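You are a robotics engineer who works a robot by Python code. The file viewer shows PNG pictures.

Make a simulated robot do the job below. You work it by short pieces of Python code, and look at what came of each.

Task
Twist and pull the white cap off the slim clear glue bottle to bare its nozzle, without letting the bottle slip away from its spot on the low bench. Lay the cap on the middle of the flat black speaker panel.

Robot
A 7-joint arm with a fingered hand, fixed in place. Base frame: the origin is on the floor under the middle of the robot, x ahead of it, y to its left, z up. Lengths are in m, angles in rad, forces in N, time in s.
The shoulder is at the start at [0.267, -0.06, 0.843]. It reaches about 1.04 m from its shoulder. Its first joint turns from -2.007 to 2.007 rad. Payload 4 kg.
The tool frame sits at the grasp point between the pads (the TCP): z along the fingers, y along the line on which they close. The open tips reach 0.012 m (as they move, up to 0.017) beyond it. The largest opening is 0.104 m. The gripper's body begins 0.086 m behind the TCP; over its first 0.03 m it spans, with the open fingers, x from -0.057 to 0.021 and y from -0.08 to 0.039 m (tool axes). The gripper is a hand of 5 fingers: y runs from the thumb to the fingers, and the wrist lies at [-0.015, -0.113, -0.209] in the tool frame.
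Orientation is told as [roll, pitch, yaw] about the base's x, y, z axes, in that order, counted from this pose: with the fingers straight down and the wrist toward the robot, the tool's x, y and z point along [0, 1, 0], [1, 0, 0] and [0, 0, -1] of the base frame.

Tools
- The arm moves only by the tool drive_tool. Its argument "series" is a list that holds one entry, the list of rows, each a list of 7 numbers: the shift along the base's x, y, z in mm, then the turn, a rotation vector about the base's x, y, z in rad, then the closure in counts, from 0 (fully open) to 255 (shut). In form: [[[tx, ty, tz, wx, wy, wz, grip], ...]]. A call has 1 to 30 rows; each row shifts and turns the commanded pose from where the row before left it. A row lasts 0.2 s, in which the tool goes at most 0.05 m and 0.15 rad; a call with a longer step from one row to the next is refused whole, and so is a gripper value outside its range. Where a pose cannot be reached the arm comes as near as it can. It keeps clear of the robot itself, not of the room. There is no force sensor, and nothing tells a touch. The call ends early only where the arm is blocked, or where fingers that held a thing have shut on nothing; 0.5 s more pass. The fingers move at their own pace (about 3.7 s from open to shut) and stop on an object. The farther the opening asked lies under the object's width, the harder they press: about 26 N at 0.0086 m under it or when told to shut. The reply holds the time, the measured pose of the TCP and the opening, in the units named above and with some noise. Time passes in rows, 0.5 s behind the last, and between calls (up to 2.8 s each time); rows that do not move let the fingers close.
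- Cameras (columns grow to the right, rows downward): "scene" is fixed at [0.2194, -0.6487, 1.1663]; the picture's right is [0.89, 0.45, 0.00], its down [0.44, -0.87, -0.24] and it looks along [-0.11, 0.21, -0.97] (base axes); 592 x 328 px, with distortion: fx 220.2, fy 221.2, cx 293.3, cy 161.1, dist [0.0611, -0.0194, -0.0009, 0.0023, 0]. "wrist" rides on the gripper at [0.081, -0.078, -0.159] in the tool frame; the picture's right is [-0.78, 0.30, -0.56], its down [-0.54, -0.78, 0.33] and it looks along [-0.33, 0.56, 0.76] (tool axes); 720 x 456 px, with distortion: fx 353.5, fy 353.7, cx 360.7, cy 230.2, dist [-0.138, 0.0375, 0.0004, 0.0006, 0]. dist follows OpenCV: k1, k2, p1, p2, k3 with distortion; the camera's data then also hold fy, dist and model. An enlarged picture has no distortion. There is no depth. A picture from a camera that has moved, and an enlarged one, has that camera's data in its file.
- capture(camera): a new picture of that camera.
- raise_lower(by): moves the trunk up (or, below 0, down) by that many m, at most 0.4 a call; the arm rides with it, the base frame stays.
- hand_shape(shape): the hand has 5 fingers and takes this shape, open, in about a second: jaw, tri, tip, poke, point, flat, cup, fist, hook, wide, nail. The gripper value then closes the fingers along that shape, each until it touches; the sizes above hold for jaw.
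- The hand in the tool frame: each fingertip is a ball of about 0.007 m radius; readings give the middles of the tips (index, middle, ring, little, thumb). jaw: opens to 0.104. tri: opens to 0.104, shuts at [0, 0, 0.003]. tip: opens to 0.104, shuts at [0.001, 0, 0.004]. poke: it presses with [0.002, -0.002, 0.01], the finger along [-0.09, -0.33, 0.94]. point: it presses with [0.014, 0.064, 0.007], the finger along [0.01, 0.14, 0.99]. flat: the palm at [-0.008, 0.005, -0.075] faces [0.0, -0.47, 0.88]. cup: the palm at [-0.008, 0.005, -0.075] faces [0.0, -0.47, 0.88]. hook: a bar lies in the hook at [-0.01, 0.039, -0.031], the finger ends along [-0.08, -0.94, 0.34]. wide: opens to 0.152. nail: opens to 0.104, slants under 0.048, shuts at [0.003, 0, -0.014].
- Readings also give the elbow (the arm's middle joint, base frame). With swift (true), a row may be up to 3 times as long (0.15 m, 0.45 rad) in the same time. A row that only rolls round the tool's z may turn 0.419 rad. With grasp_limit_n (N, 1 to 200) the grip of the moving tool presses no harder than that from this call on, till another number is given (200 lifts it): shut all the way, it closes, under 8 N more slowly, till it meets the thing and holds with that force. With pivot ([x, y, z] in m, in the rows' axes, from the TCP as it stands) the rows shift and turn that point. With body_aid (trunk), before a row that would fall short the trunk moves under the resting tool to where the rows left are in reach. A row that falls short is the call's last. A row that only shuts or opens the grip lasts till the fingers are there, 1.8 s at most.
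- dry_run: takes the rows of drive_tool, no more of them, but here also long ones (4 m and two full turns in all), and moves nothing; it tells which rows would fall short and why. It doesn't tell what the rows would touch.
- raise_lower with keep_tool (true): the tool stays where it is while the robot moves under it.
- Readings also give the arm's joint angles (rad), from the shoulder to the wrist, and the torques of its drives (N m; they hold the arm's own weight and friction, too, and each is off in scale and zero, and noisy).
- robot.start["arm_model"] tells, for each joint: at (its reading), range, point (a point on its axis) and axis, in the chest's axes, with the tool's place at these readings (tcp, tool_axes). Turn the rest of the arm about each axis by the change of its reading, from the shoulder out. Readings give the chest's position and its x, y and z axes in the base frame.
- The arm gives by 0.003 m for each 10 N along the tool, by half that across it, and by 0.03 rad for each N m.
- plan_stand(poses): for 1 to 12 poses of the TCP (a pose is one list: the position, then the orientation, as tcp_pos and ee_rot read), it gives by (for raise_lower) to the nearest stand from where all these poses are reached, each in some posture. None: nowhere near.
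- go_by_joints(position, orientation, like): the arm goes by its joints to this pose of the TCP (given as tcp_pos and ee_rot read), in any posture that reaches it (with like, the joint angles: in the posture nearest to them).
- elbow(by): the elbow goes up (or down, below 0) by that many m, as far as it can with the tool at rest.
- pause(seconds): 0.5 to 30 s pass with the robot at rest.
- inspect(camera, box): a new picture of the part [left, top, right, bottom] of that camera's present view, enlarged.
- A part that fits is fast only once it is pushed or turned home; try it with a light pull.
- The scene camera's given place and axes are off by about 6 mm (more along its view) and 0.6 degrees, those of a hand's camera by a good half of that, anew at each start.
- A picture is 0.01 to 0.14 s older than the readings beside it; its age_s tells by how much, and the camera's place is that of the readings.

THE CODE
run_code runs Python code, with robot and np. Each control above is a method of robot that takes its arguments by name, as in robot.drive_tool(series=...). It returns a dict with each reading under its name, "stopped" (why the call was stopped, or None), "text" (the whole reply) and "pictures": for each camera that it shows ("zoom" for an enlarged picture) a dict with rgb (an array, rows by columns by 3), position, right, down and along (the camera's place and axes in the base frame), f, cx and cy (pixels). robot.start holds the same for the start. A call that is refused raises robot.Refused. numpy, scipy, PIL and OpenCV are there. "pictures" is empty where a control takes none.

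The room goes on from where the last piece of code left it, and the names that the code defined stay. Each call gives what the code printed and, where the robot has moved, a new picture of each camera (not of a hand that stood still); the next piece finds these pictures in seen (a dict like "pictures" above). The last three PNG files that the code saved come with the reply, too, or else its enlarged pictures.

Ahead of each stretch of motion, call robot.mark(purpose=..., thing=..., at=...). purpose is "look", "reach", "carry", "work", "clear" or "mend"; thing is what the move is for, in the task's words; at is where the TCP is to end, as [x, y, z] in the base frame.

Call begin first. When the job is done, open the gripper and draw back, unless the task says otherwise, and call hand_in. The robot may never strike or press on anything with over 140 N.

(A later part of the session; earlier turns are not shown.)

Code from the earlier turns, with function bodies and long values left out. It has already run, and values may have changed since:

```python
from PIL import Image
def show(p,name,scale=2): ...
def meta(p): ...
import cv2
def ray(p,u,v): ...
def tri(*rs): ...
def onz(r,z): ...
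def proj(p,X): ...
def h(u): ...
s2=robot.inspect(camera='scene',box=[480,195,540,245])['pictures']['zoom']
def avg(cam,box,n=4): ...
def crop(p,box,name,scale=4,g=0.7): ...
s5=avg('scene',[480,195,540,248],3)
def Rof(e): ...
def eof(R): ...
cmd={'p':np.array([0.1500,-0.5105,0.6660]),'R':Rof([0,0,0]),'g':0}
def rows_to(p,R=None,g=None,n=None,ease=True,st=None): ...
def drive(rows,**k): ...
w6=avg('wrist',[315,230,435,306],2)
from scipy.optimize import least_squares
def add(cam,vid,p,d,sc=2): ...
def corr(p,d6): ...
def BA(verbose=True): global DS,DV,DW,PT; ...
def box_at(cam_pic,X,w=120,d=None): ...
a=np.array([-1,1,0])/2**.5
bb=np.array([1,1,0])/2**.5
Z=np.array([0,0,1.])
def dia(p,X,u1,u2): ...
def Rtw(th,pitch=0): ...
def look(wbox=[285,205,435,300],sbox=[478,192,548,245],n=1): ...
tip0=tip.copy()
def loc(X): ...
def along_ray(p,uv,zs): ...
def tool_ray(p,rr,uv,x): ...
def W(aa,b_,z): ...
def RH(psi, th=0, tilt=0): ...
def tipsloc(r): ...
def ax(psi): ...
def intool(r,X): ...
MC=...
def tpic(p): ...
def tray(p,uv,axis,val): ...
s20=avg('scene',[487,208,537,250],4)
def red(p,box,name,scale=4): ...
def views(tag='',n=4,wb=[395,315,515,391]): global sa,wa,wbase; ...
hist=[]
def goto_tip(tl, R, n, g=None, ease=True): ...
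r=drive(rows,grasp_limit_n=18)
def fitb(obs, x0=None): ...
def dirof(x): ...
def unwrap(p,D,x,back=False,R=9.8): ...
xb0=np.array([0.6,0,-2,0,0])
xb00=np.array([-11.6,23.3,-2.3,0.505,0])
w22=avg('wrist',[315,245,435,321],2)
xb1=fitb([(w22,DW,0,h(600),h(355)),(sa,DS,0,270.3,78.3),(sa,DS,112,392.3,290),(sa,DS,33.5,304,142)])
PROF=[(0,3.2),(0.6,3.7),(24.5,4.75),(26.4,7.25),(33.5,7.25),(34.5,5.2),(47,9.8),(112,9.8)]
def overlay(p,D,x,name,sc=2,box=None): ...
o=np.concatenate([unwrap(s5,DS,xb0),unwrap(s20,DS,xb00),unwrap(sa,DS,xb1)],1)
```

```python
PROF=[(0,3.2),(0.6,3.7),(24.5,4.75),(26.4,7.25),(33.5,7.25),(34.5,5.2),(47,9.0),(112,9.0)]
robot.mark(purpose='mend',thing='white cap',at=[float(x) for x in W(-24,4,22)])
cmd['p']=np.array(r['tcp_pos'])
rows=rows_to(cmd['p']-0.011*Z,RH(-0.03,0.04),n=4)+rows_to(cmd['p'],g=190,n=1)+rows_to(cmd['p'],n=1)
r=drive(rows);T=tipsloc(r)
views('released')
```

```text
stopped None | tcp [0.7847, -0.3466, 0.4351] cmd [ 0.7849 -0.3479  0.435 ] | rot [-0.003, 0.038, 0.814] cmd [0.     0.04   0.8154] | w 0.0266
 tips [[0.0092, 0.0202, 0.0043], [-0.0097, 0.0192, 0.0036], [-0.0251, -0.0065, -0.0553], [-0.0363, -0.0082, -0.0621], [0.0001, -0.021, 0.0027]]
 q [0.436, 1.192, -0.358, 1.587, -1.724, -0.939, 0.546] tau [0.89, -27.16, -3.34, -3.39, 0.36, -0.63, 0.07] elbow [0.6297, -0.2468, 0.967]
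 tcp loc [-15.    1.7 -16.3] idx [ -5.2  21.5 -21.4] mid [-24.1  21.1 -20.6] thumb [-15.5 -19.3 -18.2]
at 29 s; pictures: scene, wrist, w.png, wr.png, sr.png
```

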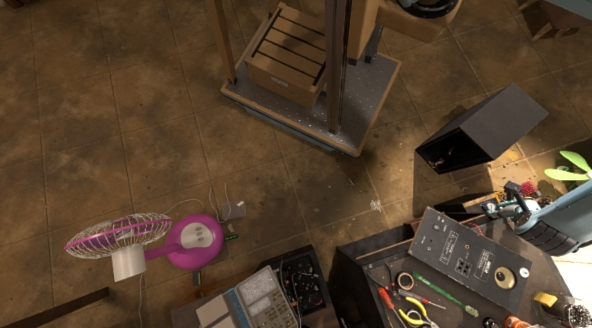

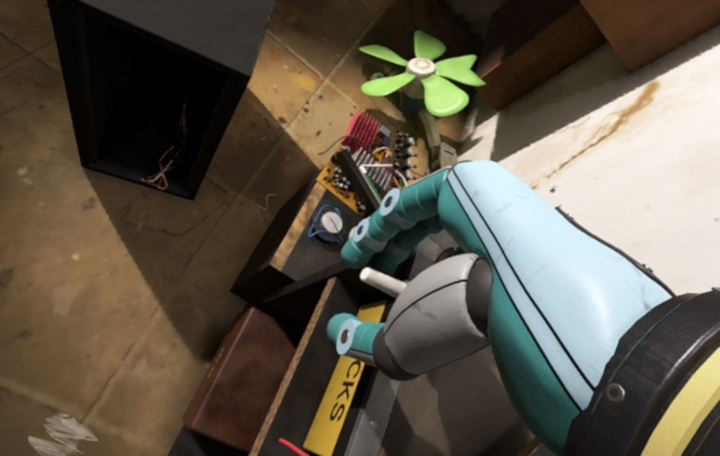

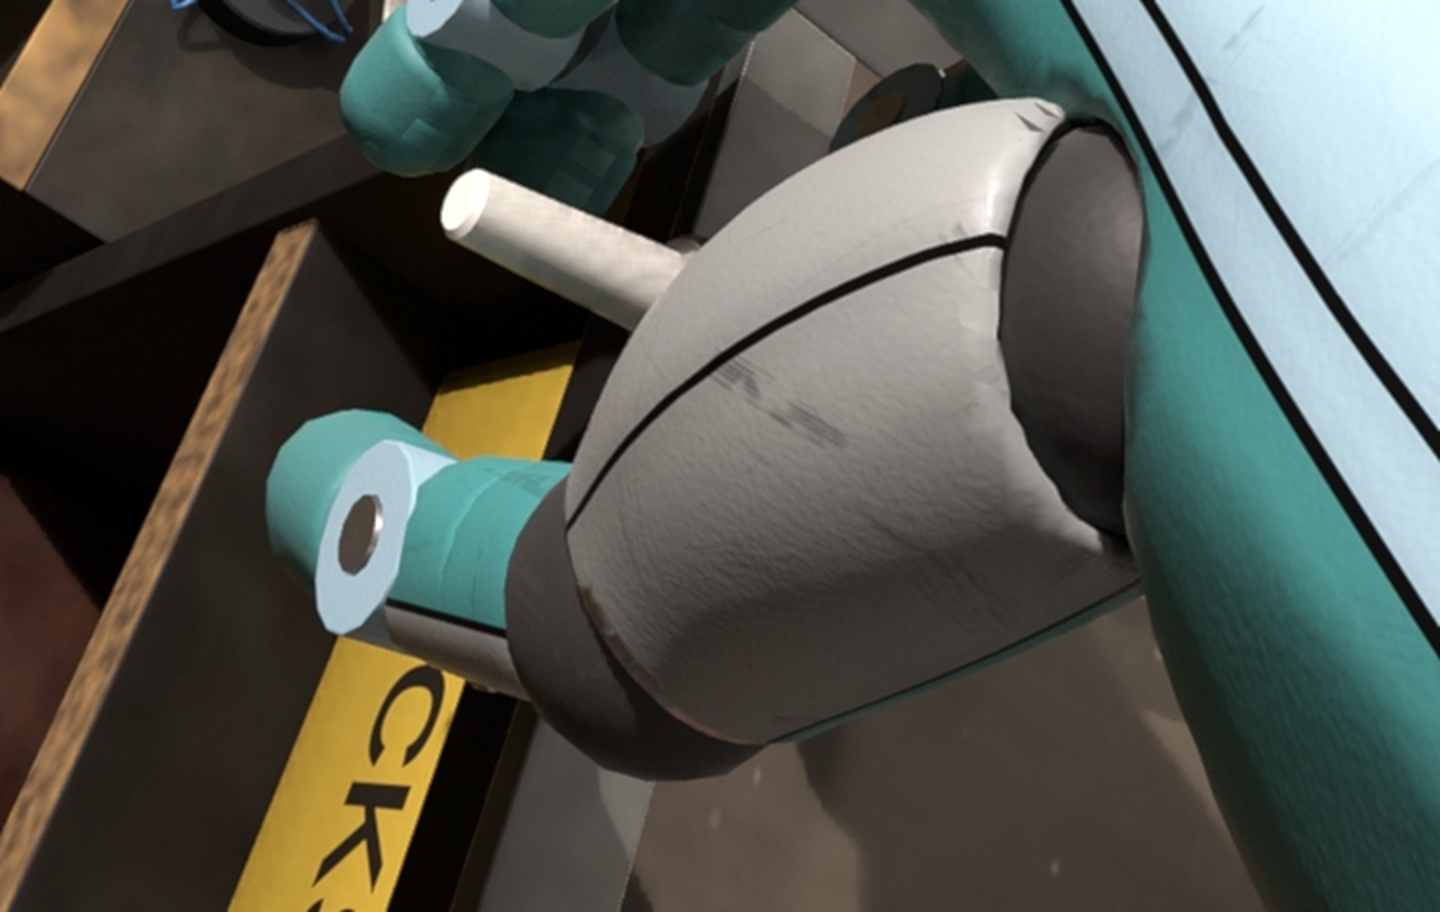

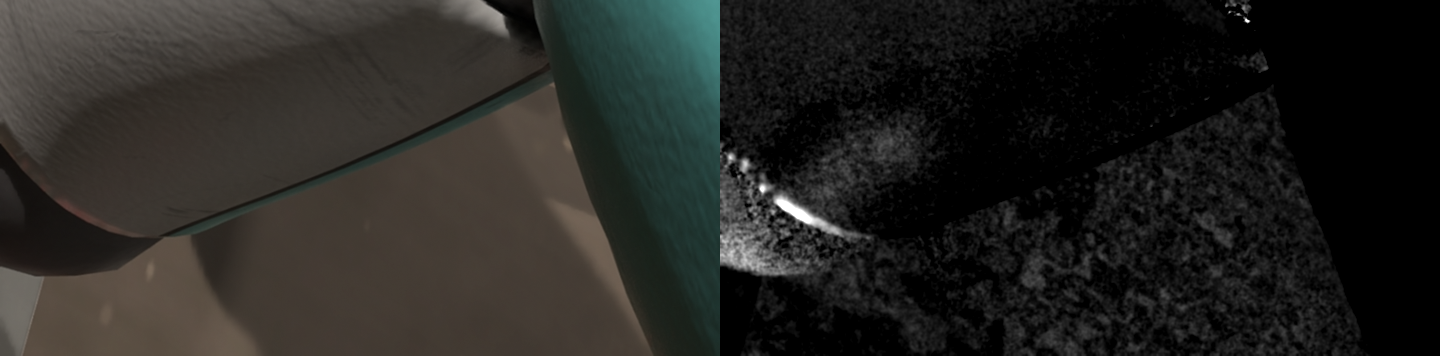

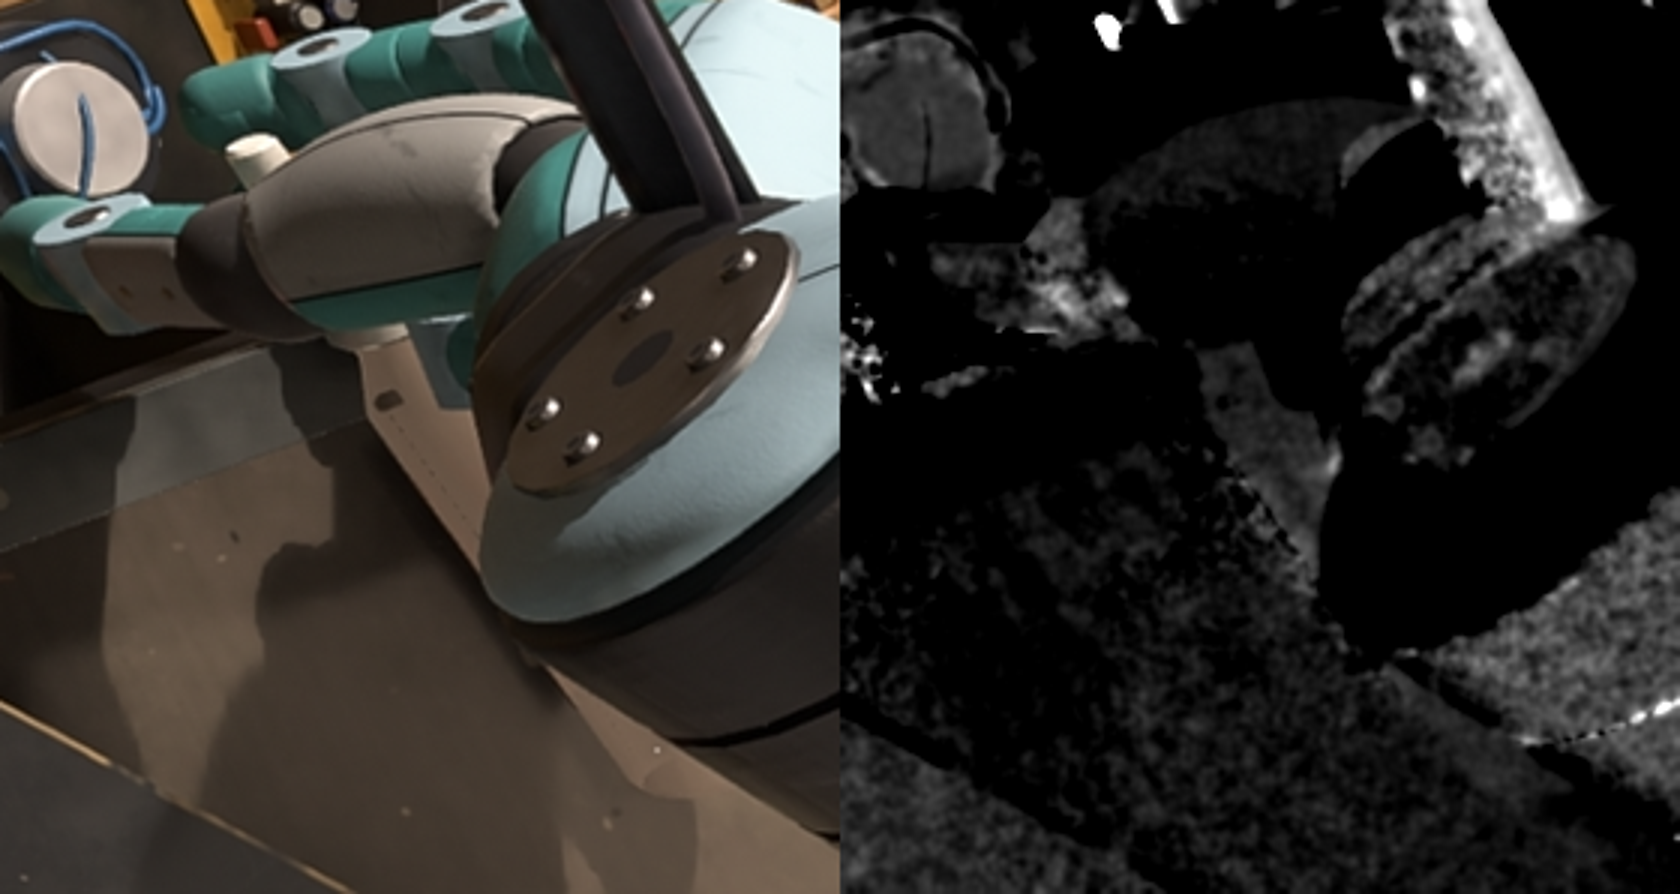

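```python
X,e=tri(ray(corr(wa,DW),h(461),h(203)),ray(corr(sa,DS),160+252/3-0.33,30+147/3-0.33));print(loc(X),e)
tl=loc(onz(ray(corr(sa,DS),160+252/3-0.33,30+147/3-0.33),tip0[2]-0.0023));print(tl,loc(onz(ray(corr(wa,DW),h(461),h(203)),tip0[2]-0.0023)))
c1=loc(onz(ray(corr(sa,DS),160+388/3-0.33,30+401/3-0.33),tip0[2]-0.0113));c2=loc(onz(ray(corr(sa,DS),160+462/3-0.33,30+517/3-0.33),tip0[2]-0.0116));print(c1,c2)
psi=np.arctan2(tl[1]-c2[1],tl[0]-c2[0]);print(np.degrees(psi))
Gl=tl-18.3*ax(psi)
cmd['p']=np.array(r['tcp_pos'])
robot.mark(purpose='mend',thing='white cap',at=[float(x) for x in W(Gl[0],Gl[1],6)])
rows=rows_to(W(Gl[0]+5,Gl[1]-1,23),RH(psi*0.7,0),n=4)
r=drive(rows);T=tipsloc(r)
r=robot.hand_shape(shape='tip');print(r['fingertips']);cmd['g']=0
cmd['p']=np.array(r['tcp_pos'])
rows=rows_to(W(Gl[0]-1,Gl[1],5.5),RH(psi,0),g=190,n=13)
for q in rows: q[6]=190
r=drive(rows,grasp_limit_n=12);T=tipsloc(r)
views('tip open')
```

```text
[-7.2047  4.3713 -4.5385] [1.1322906325910193e-05, 1.1322906325998137e-05]
[-6.667   2.4752 -2.3   ] [-6.107  3.131 -2.3  ]
[-52.4487  10.4365 -11.3   ] [-72.6795  12.6861 -11.6   ]
-8.792936509632398
stopped None | tcp [0.7893, -0.3494, 0.4724] cmd [ 0.7899 -0.3482  0.4744] | rot [-0.001, -0.002, 0.891] cmd [0.     0.     0.8928] | w 0.0268
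 tips [[0.0092, 0.0202, 0.0043], [-0.0097, 0.0192, 0.0036], [-0.0251, -0.0065, -0.0553], [-0.0363, -0.0082, -0.0621], [0.0001, -0.021, 0.0027]]
 q [0.442, 1.143, -0.377, 1.571, -1.806, -1.033, 0.567] tau [1.12, -27.67, -3.61, -3.98, 0.33, -0.68, -0.01] elbow [0.6249, -0.2457, 0.9831]
 tcp loc [-20.2   3.   21. ] idx [-8.9 22.1 16.7] mid [-27.8  23.1  17.4] thumb [-22.3 -17.9  18.2]
[[0.0017, 0.0578, 0.0031], [-0.0093, -0.0041, -0.0453], [-0.0251, -0.0065, -0.0553], [-0.0363, -0.0082, -0.0621], [0.0007, -0.0592, 0.0017]]
stopped None | tcp [0.7958, -0.3507, 0.4592] cmd [ 0.7948 -0.3517  0.4569] | rot [0.0, 0.0, 0.939] cmd [0.     0.     0.9389] | w 0.025
 tips [[0.0009, 0.02, 0.0045], [-0.0092, -0.0042, -0.0472], [-0.0242, -0.0063, -0.0548], [-0.0363, -0.0082, -0.0621], [0.0002, -0.021, 0.0029]]
 q [0.44, 1.187, -0.377, 1.51, -1.833, -1.051, 0.569] tau [1.56, -27.13, -3.5, -4.21, 0.33, -0.73, -0.04] elbow [0.6276, -0.2482, 0.9656]
 tcp loc [-25.7   6.7   7.8] idx [-21.8  26.3   3.3] mid [-35.5   3.9  55. ] thumb [-28.7 -14.1   4.9]
at 35 s; pictures: scene, wrist, w.png, wr.png, sr.png
```

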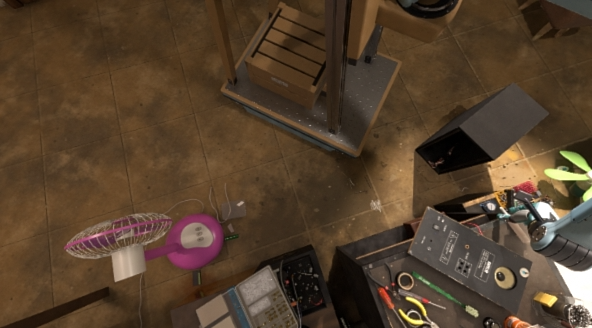

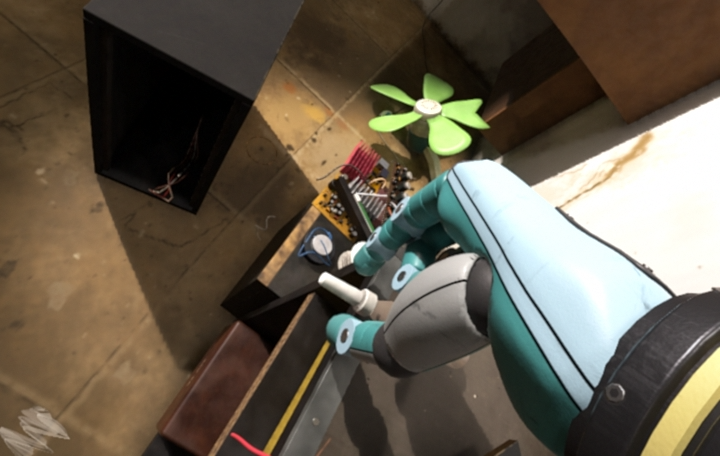

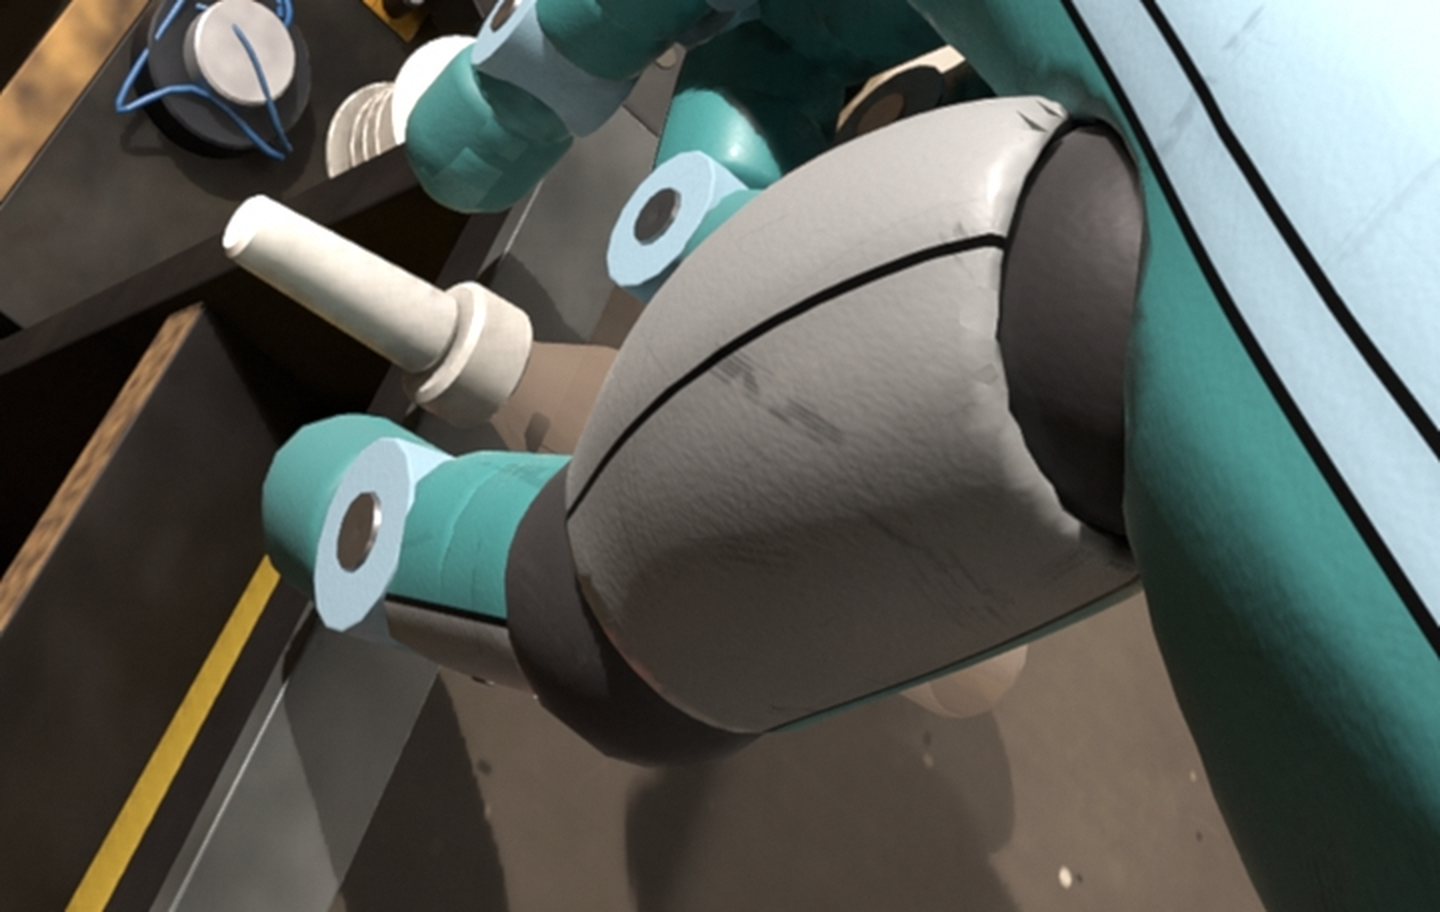

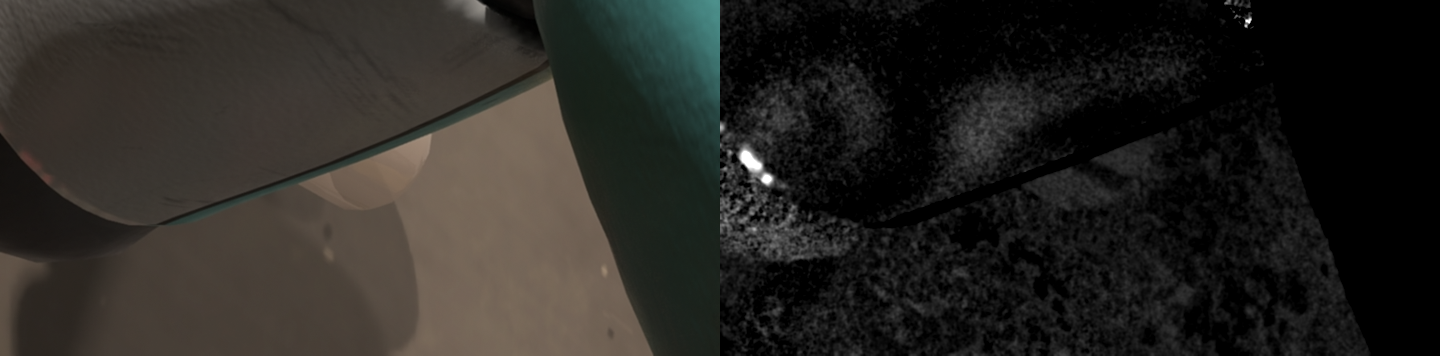

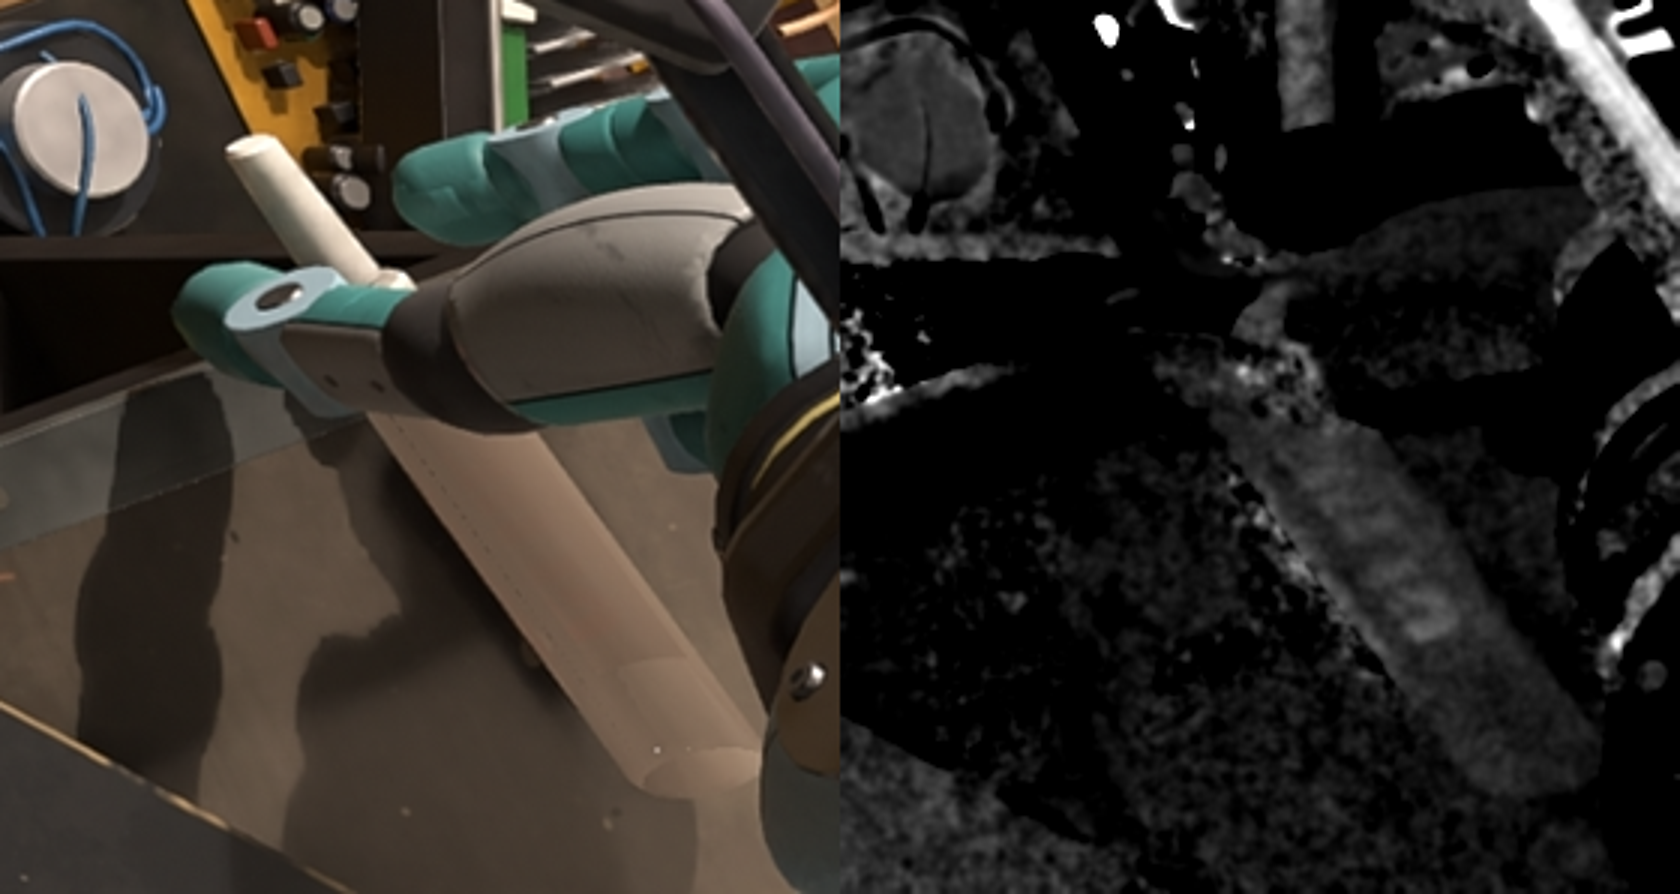

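```python
w23=avg('wrist',[300,250,420,326],3);show(w23,'w2.png')
add('w',7,wa,dict(tip3=(243,227),dk=(485,766)))
add('w',8,hist[-2][1],dict(tip3=(461,203)))
add('s',0,sa,dict(tip3=(160+252/3-0.33,30+147/3-0.33)),sc=1)
BA(False);print(DS,DW)
for n in PT: print(n,loc(PT[n]).round(1))
def camtcp(p):
    M=np.stack([p['right'],p['down'],p['along']],1);Rm=M@MC.T;return np.array(p['position'])-Rm@np.array([0.081,-0.078,-0.159])
print('tcp by camera',loc(camtcp(w23)),loc(camtcp(wa)))
xb=fitb([(wa,DW,0,h(243),h(227)),(wa,DW,26.4,h(443),h(343)),(sa,DS,0,243.7,78.7),(sa,DS,112,160+708/3,30+772/3),(wa,DW,112,h(972),h(648))])
for uv in [(160,911),(305,650),(510,250)]: print('edge',loc(onz(ray(corr(wa,DW),h(uv[0]),h(uv[1])),tip0[2]-0.011)))
for uv in [(195,412),(715,228),(785,208)]: print('edge s',loc(onz(ray(corr(s2,DS),h(uv[0]),h(uv[1])),tip0[2]-0.011)))
overlay(wa,DW,xb,'w.png');overlay(w23,DW,xb,'w2.png')
```

```text
[ 0.0008  0.0011 -0.0037 -0.0033 -0.0002  0.0018] [-0.0024  0.0029  0.001   0.0032 -0.0018 -0.0017]
ant [ -68.5 -164.2   22.1]
c0 [-34.2   9.9  -3.1]
c1 [-40.5   6.5  -2.6]
dk [-63.6 -24.6 -12.9]
ph [ -48.9 -119.5   22.2]
ph2 [-128.8  -51.    22.1]
rivet [-45.6 -59.5 -12. ]
scr [-89.5  26.8 -12.8]
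speck [-110.2  -20.1  -13. ]
stain [-112.2   50.7  -12.5]
tip [ 0.6 -0.7 -1.6]
tip2 [-11.5  22.8  -3.5]
tip3 [-5.9  1.3 -2.3]
tcp by camera [-25.0781   4.2672   6.905 ] [-25.0781   4.2672   6.905 ]
tip [-6.   1.3 -3.3] psi -10.4 tilt -0.5 res [ 1.4  0.5  0.3 -0.7 -2.2 -0.5 -2.7 -1.6  1.8 -0.2]
edge [-36.2371 -54.9453 -11.    ]
edge [-37.3156 -27.4271 -11.    ]
edge [-37.4356  25.4899 -11.    ]
edge s [-37.1355 -83.4649 -11.    ]
edge s [-38.1637  53.962  -11.    ]
edge s [-39.2743  72.1615 -11.    ]
at 35 s; pictures: w.png, w2.png
```

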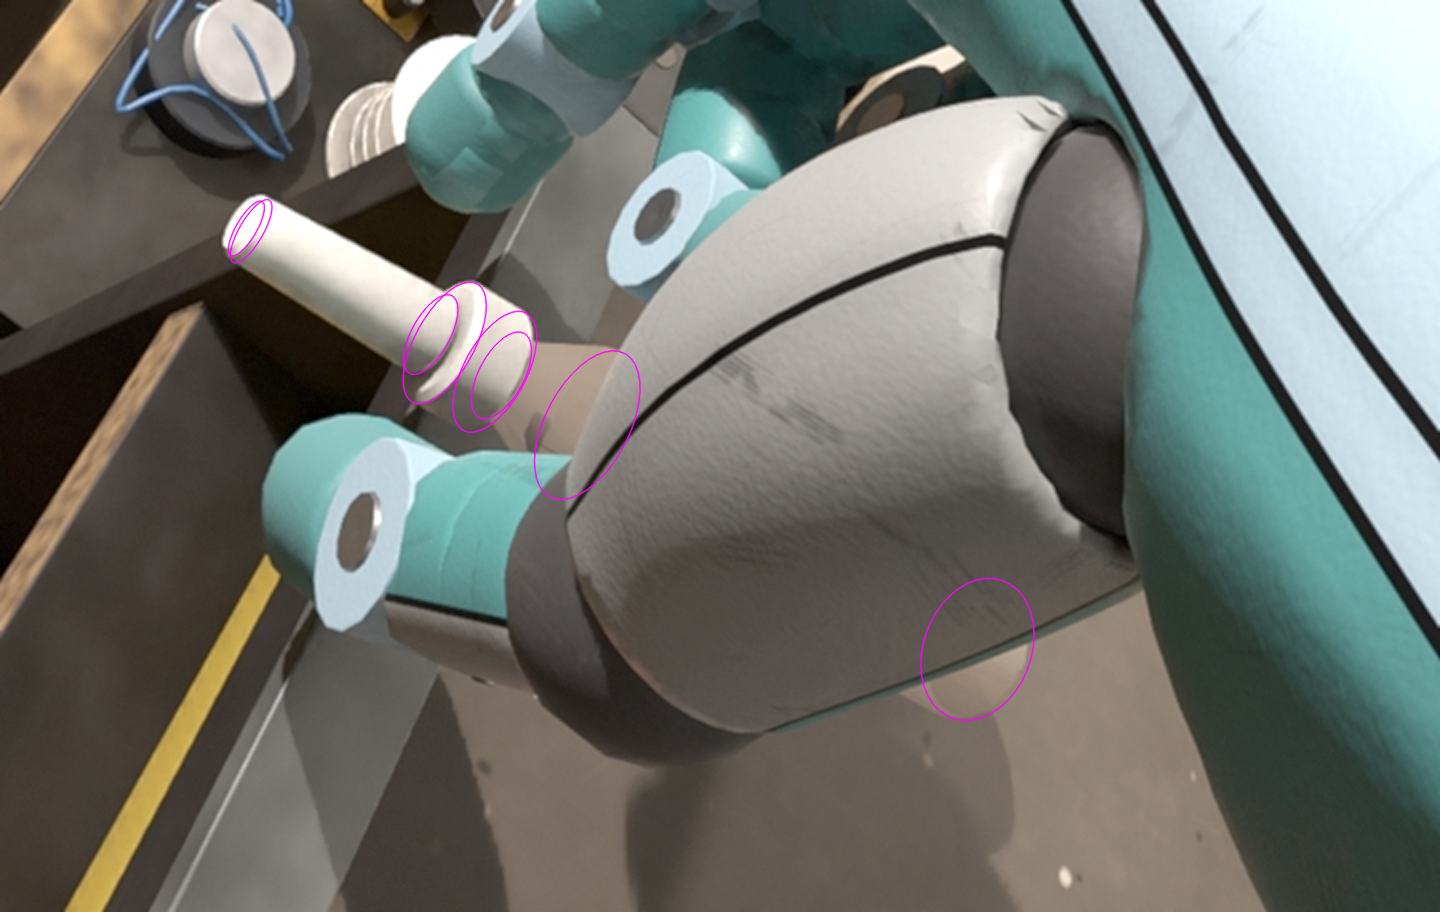

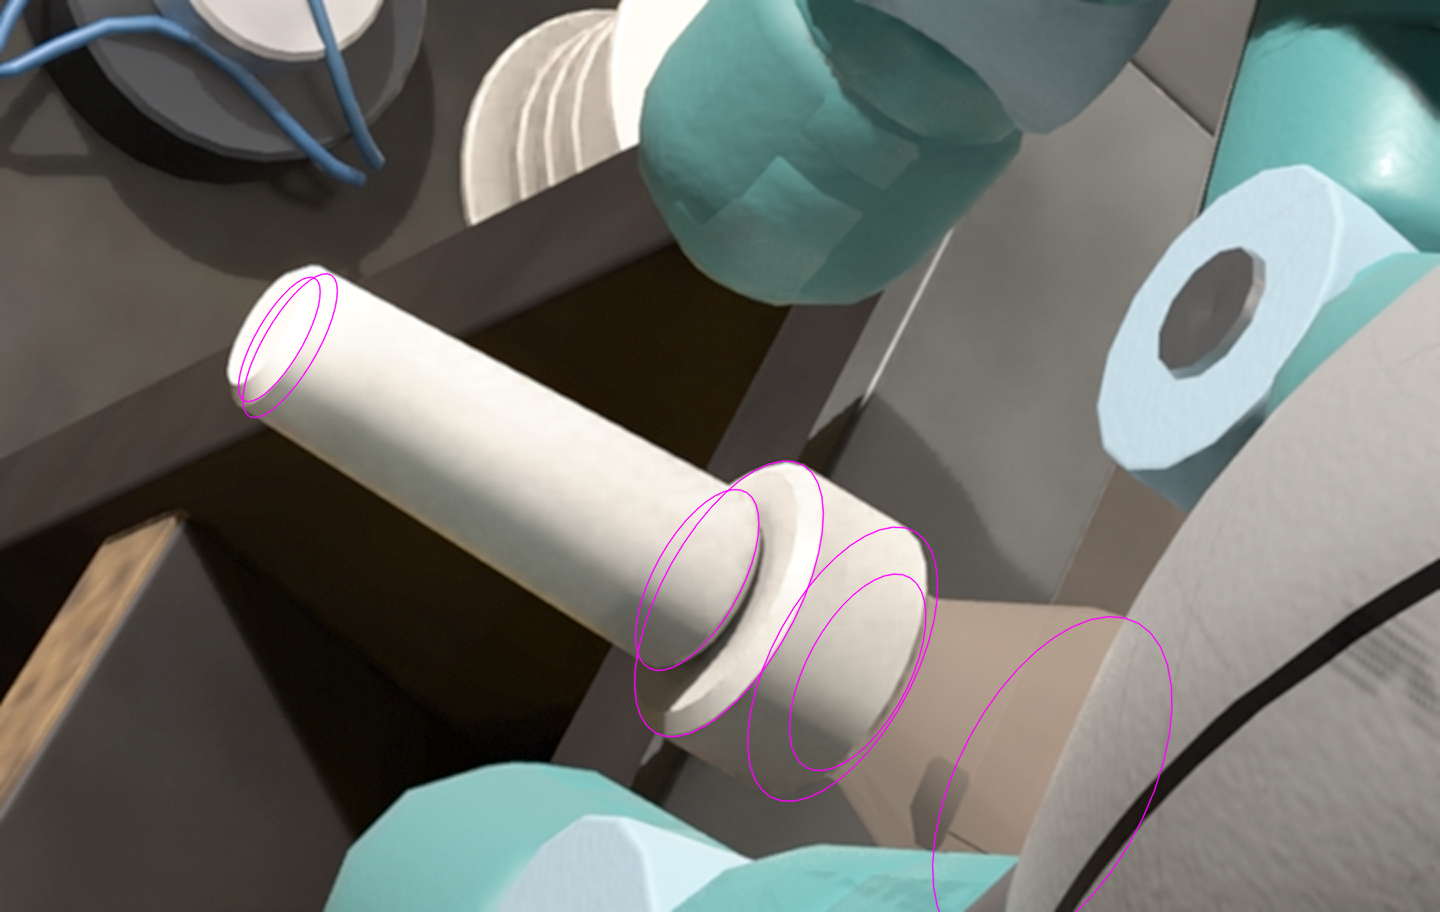

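```python
cmd['p']=W(-25.4,5.3,7.2)
robot.mark(purpose='reach',thing='white cap',at=[float(x) for x in W(-24.1,5.6,2.6)])
rows=rows_to(W(-24.1,5.6,2.6),RH(np.radians(-10),0),g=208,n=2)+rows_to(cmd['p'],g=255,n=1)+rows_to(cmd['p'],n=2)
r=drive(rows,grasp_limit_n=4);T=tipsloc(r)
def v2(tag=''):
    global wz
    robot.capture(camera='scene');robot.capture(camera='scene')
    views(tag);wz=avg('wrist',[300,250,420,326],2);show(wz,'wr.png');print('tcp by camera',loc(camtcp(wz)).round(1))
v2('pinched')
```

```text
stopped None | tcp [0.7953, -0.3509, 0.4539] cmd [ 0.7939 -0.3503  0.454 ] | rot [-0.004, 0.003, 0.956] cmd [0.     0.     0.9599] | w 0.0044
 tips [[0.0008, 0.0096, 0.0045], [-0.0085, -0.004, -0.053], [-0.0252, -0.0077, -0.0605], [-0.0363, -0.0086, -0.0666], [-0.0005, -0.0086, 0.0029]]
 q [0.44, 1.196, -0.377, 1.504, -1.834, -1.049, 0.552] tau [1.15, -27.77, -3.22, -3.71, 0.4, -0.67, -0.04] elbow [0.6275, -0.2452, 0.964]
 tcp loc [-25.5   6.2   2.5] idx [-23.1  15.5  -2.1] mid [-34.3   3.8  55.5] thumb [-27.5  -2.2  -0.4]
tcp by camera [-25.6   3.8   2.2]
at 37 s; pictures: scene, wrist, w.png, sr.png, wr.png
```

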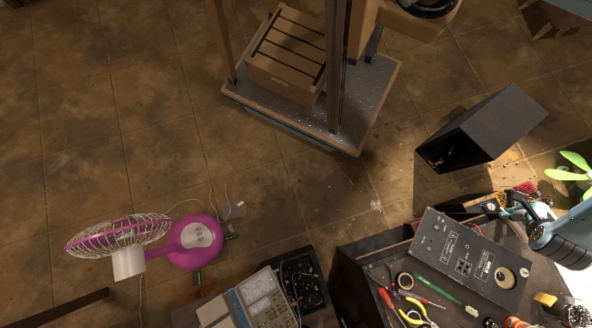

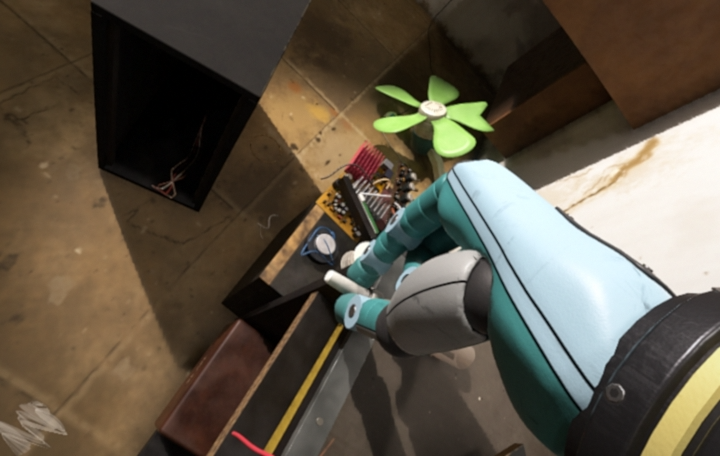

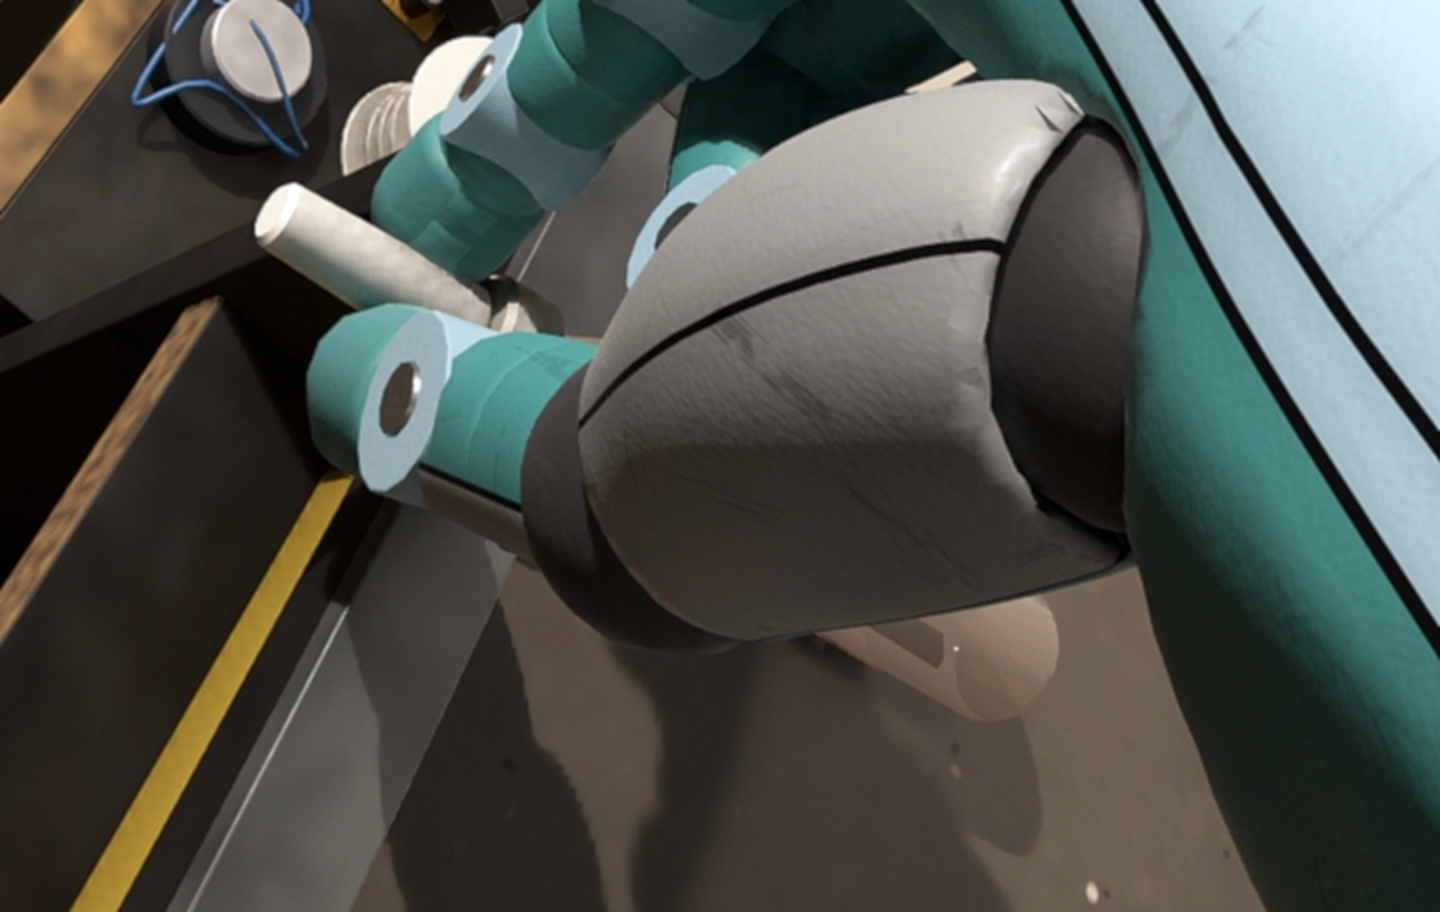

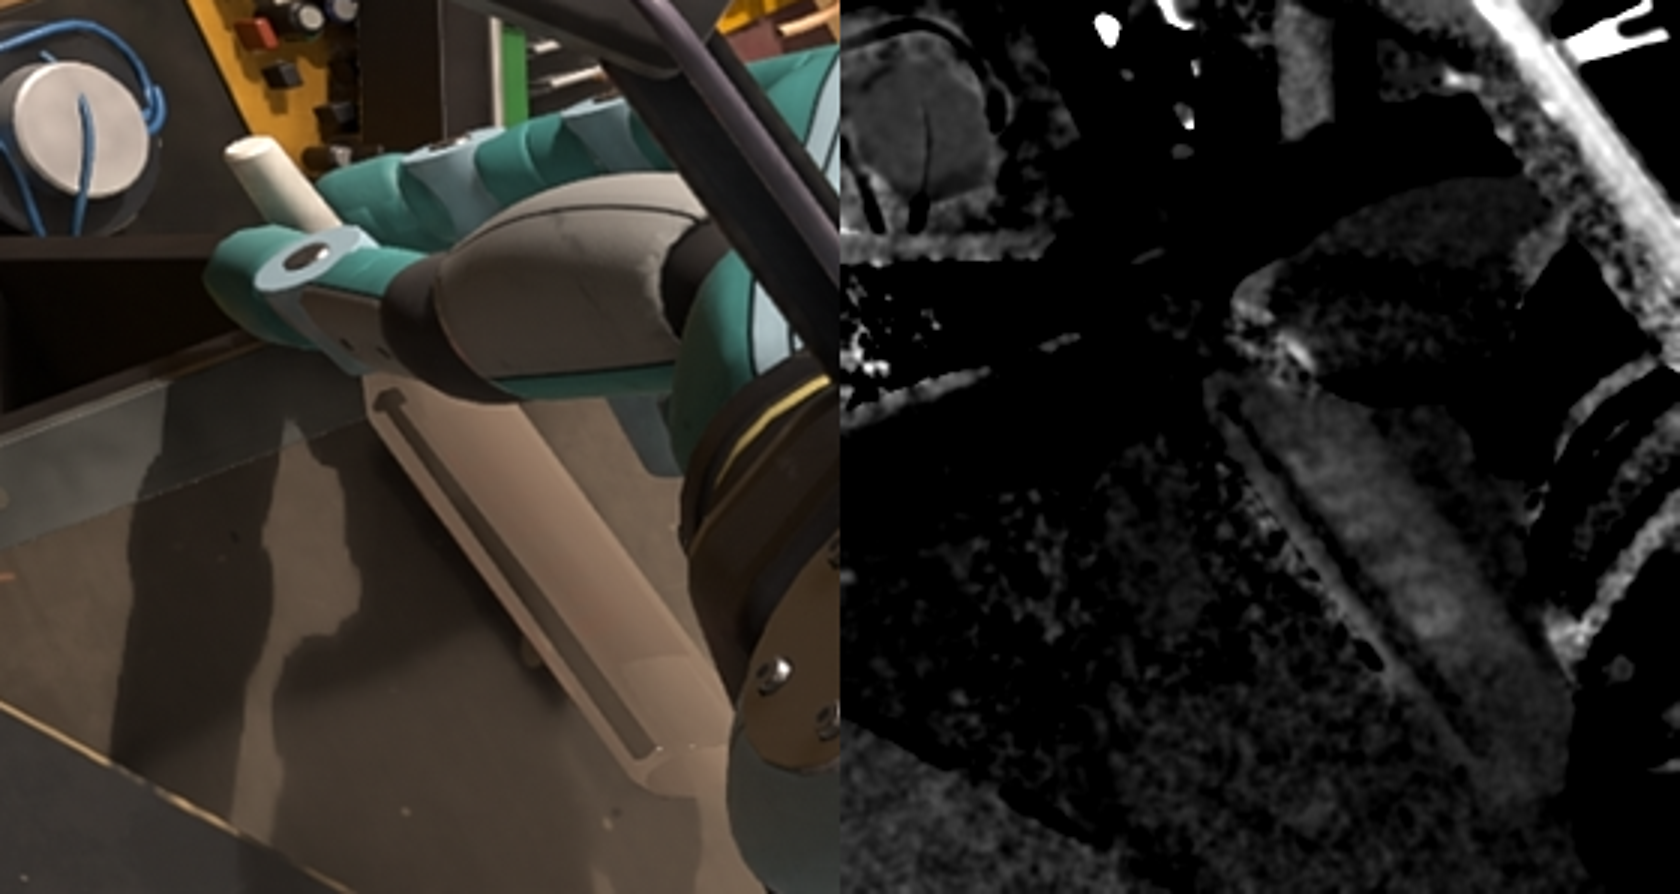

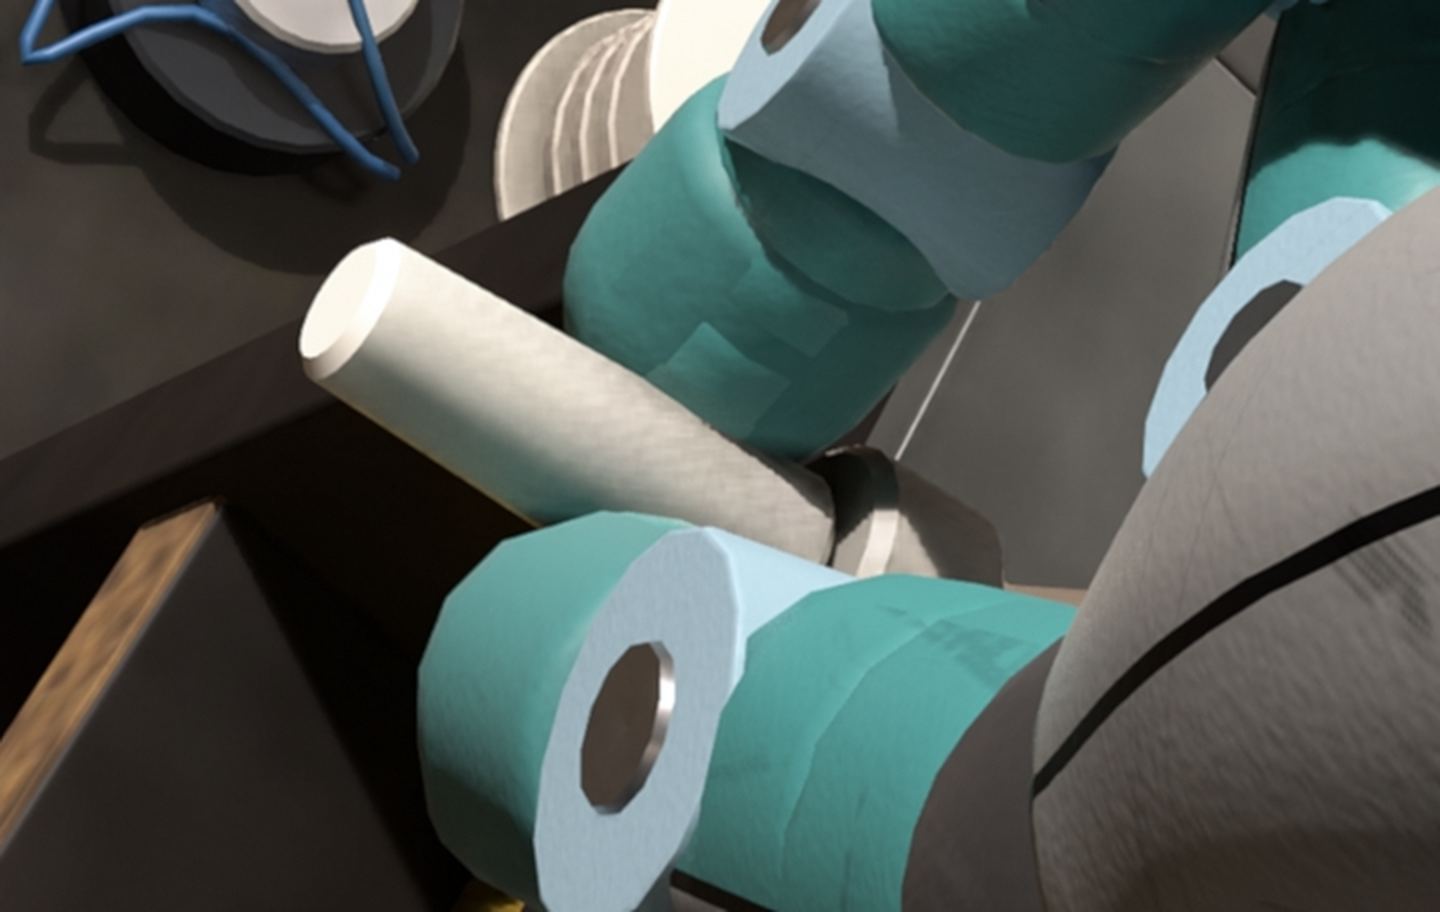

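```python
cmd['p']=W(-25.4,5.2,2.4)
robot.mark(purpose='work',thing='glue bottle',at=[float(x) for x in W(-47,7,0.5)])
rows=rows_to(W(-47,7,2.6),RH(0,0),n=7)+rows_to(W(-47,7,0.6),n=2)
r=drive(rows);T=tipsloc(r)
v2('slid in')
```

```text
stopped None | tcp [0.8116, -0.3639, 0.4538] cmd [ 0.8111 -0.3655  0.452 ] | rot [-0.006, 0.001, 0.785] cmd [0.     0.     0.7854] | w 0.0052
 tips [[0.0008, 0.0096, 0.0045], [-0.0095, -0.0033, -0.0548], [-0.026, -0.0051, -0.0613], [-0.036, -0.0071, -0.0678], [-0.0005, -0.0086, 0.0029]]
 q [0.449, 1.196, -0.37, 1.501, -1.74, -0.99, 0.637] tau [0.63, -27.39, -3.04, -3.58, 0.52, -0.58, -0.07] elbow [0.6287, -0.2492, 0.9606]
 tcp loc [-46.2   8.5   2.4] idx [-45.5  18.1  -2.2] mid [-55.4   5.3  57.2] thumb [-46.7  -0.1  -0.5]
tcp by camera [-46.3   5.7   2.4]
at 40 s; pictures: scene, wrist, w.png, sr.png, wr.png
```

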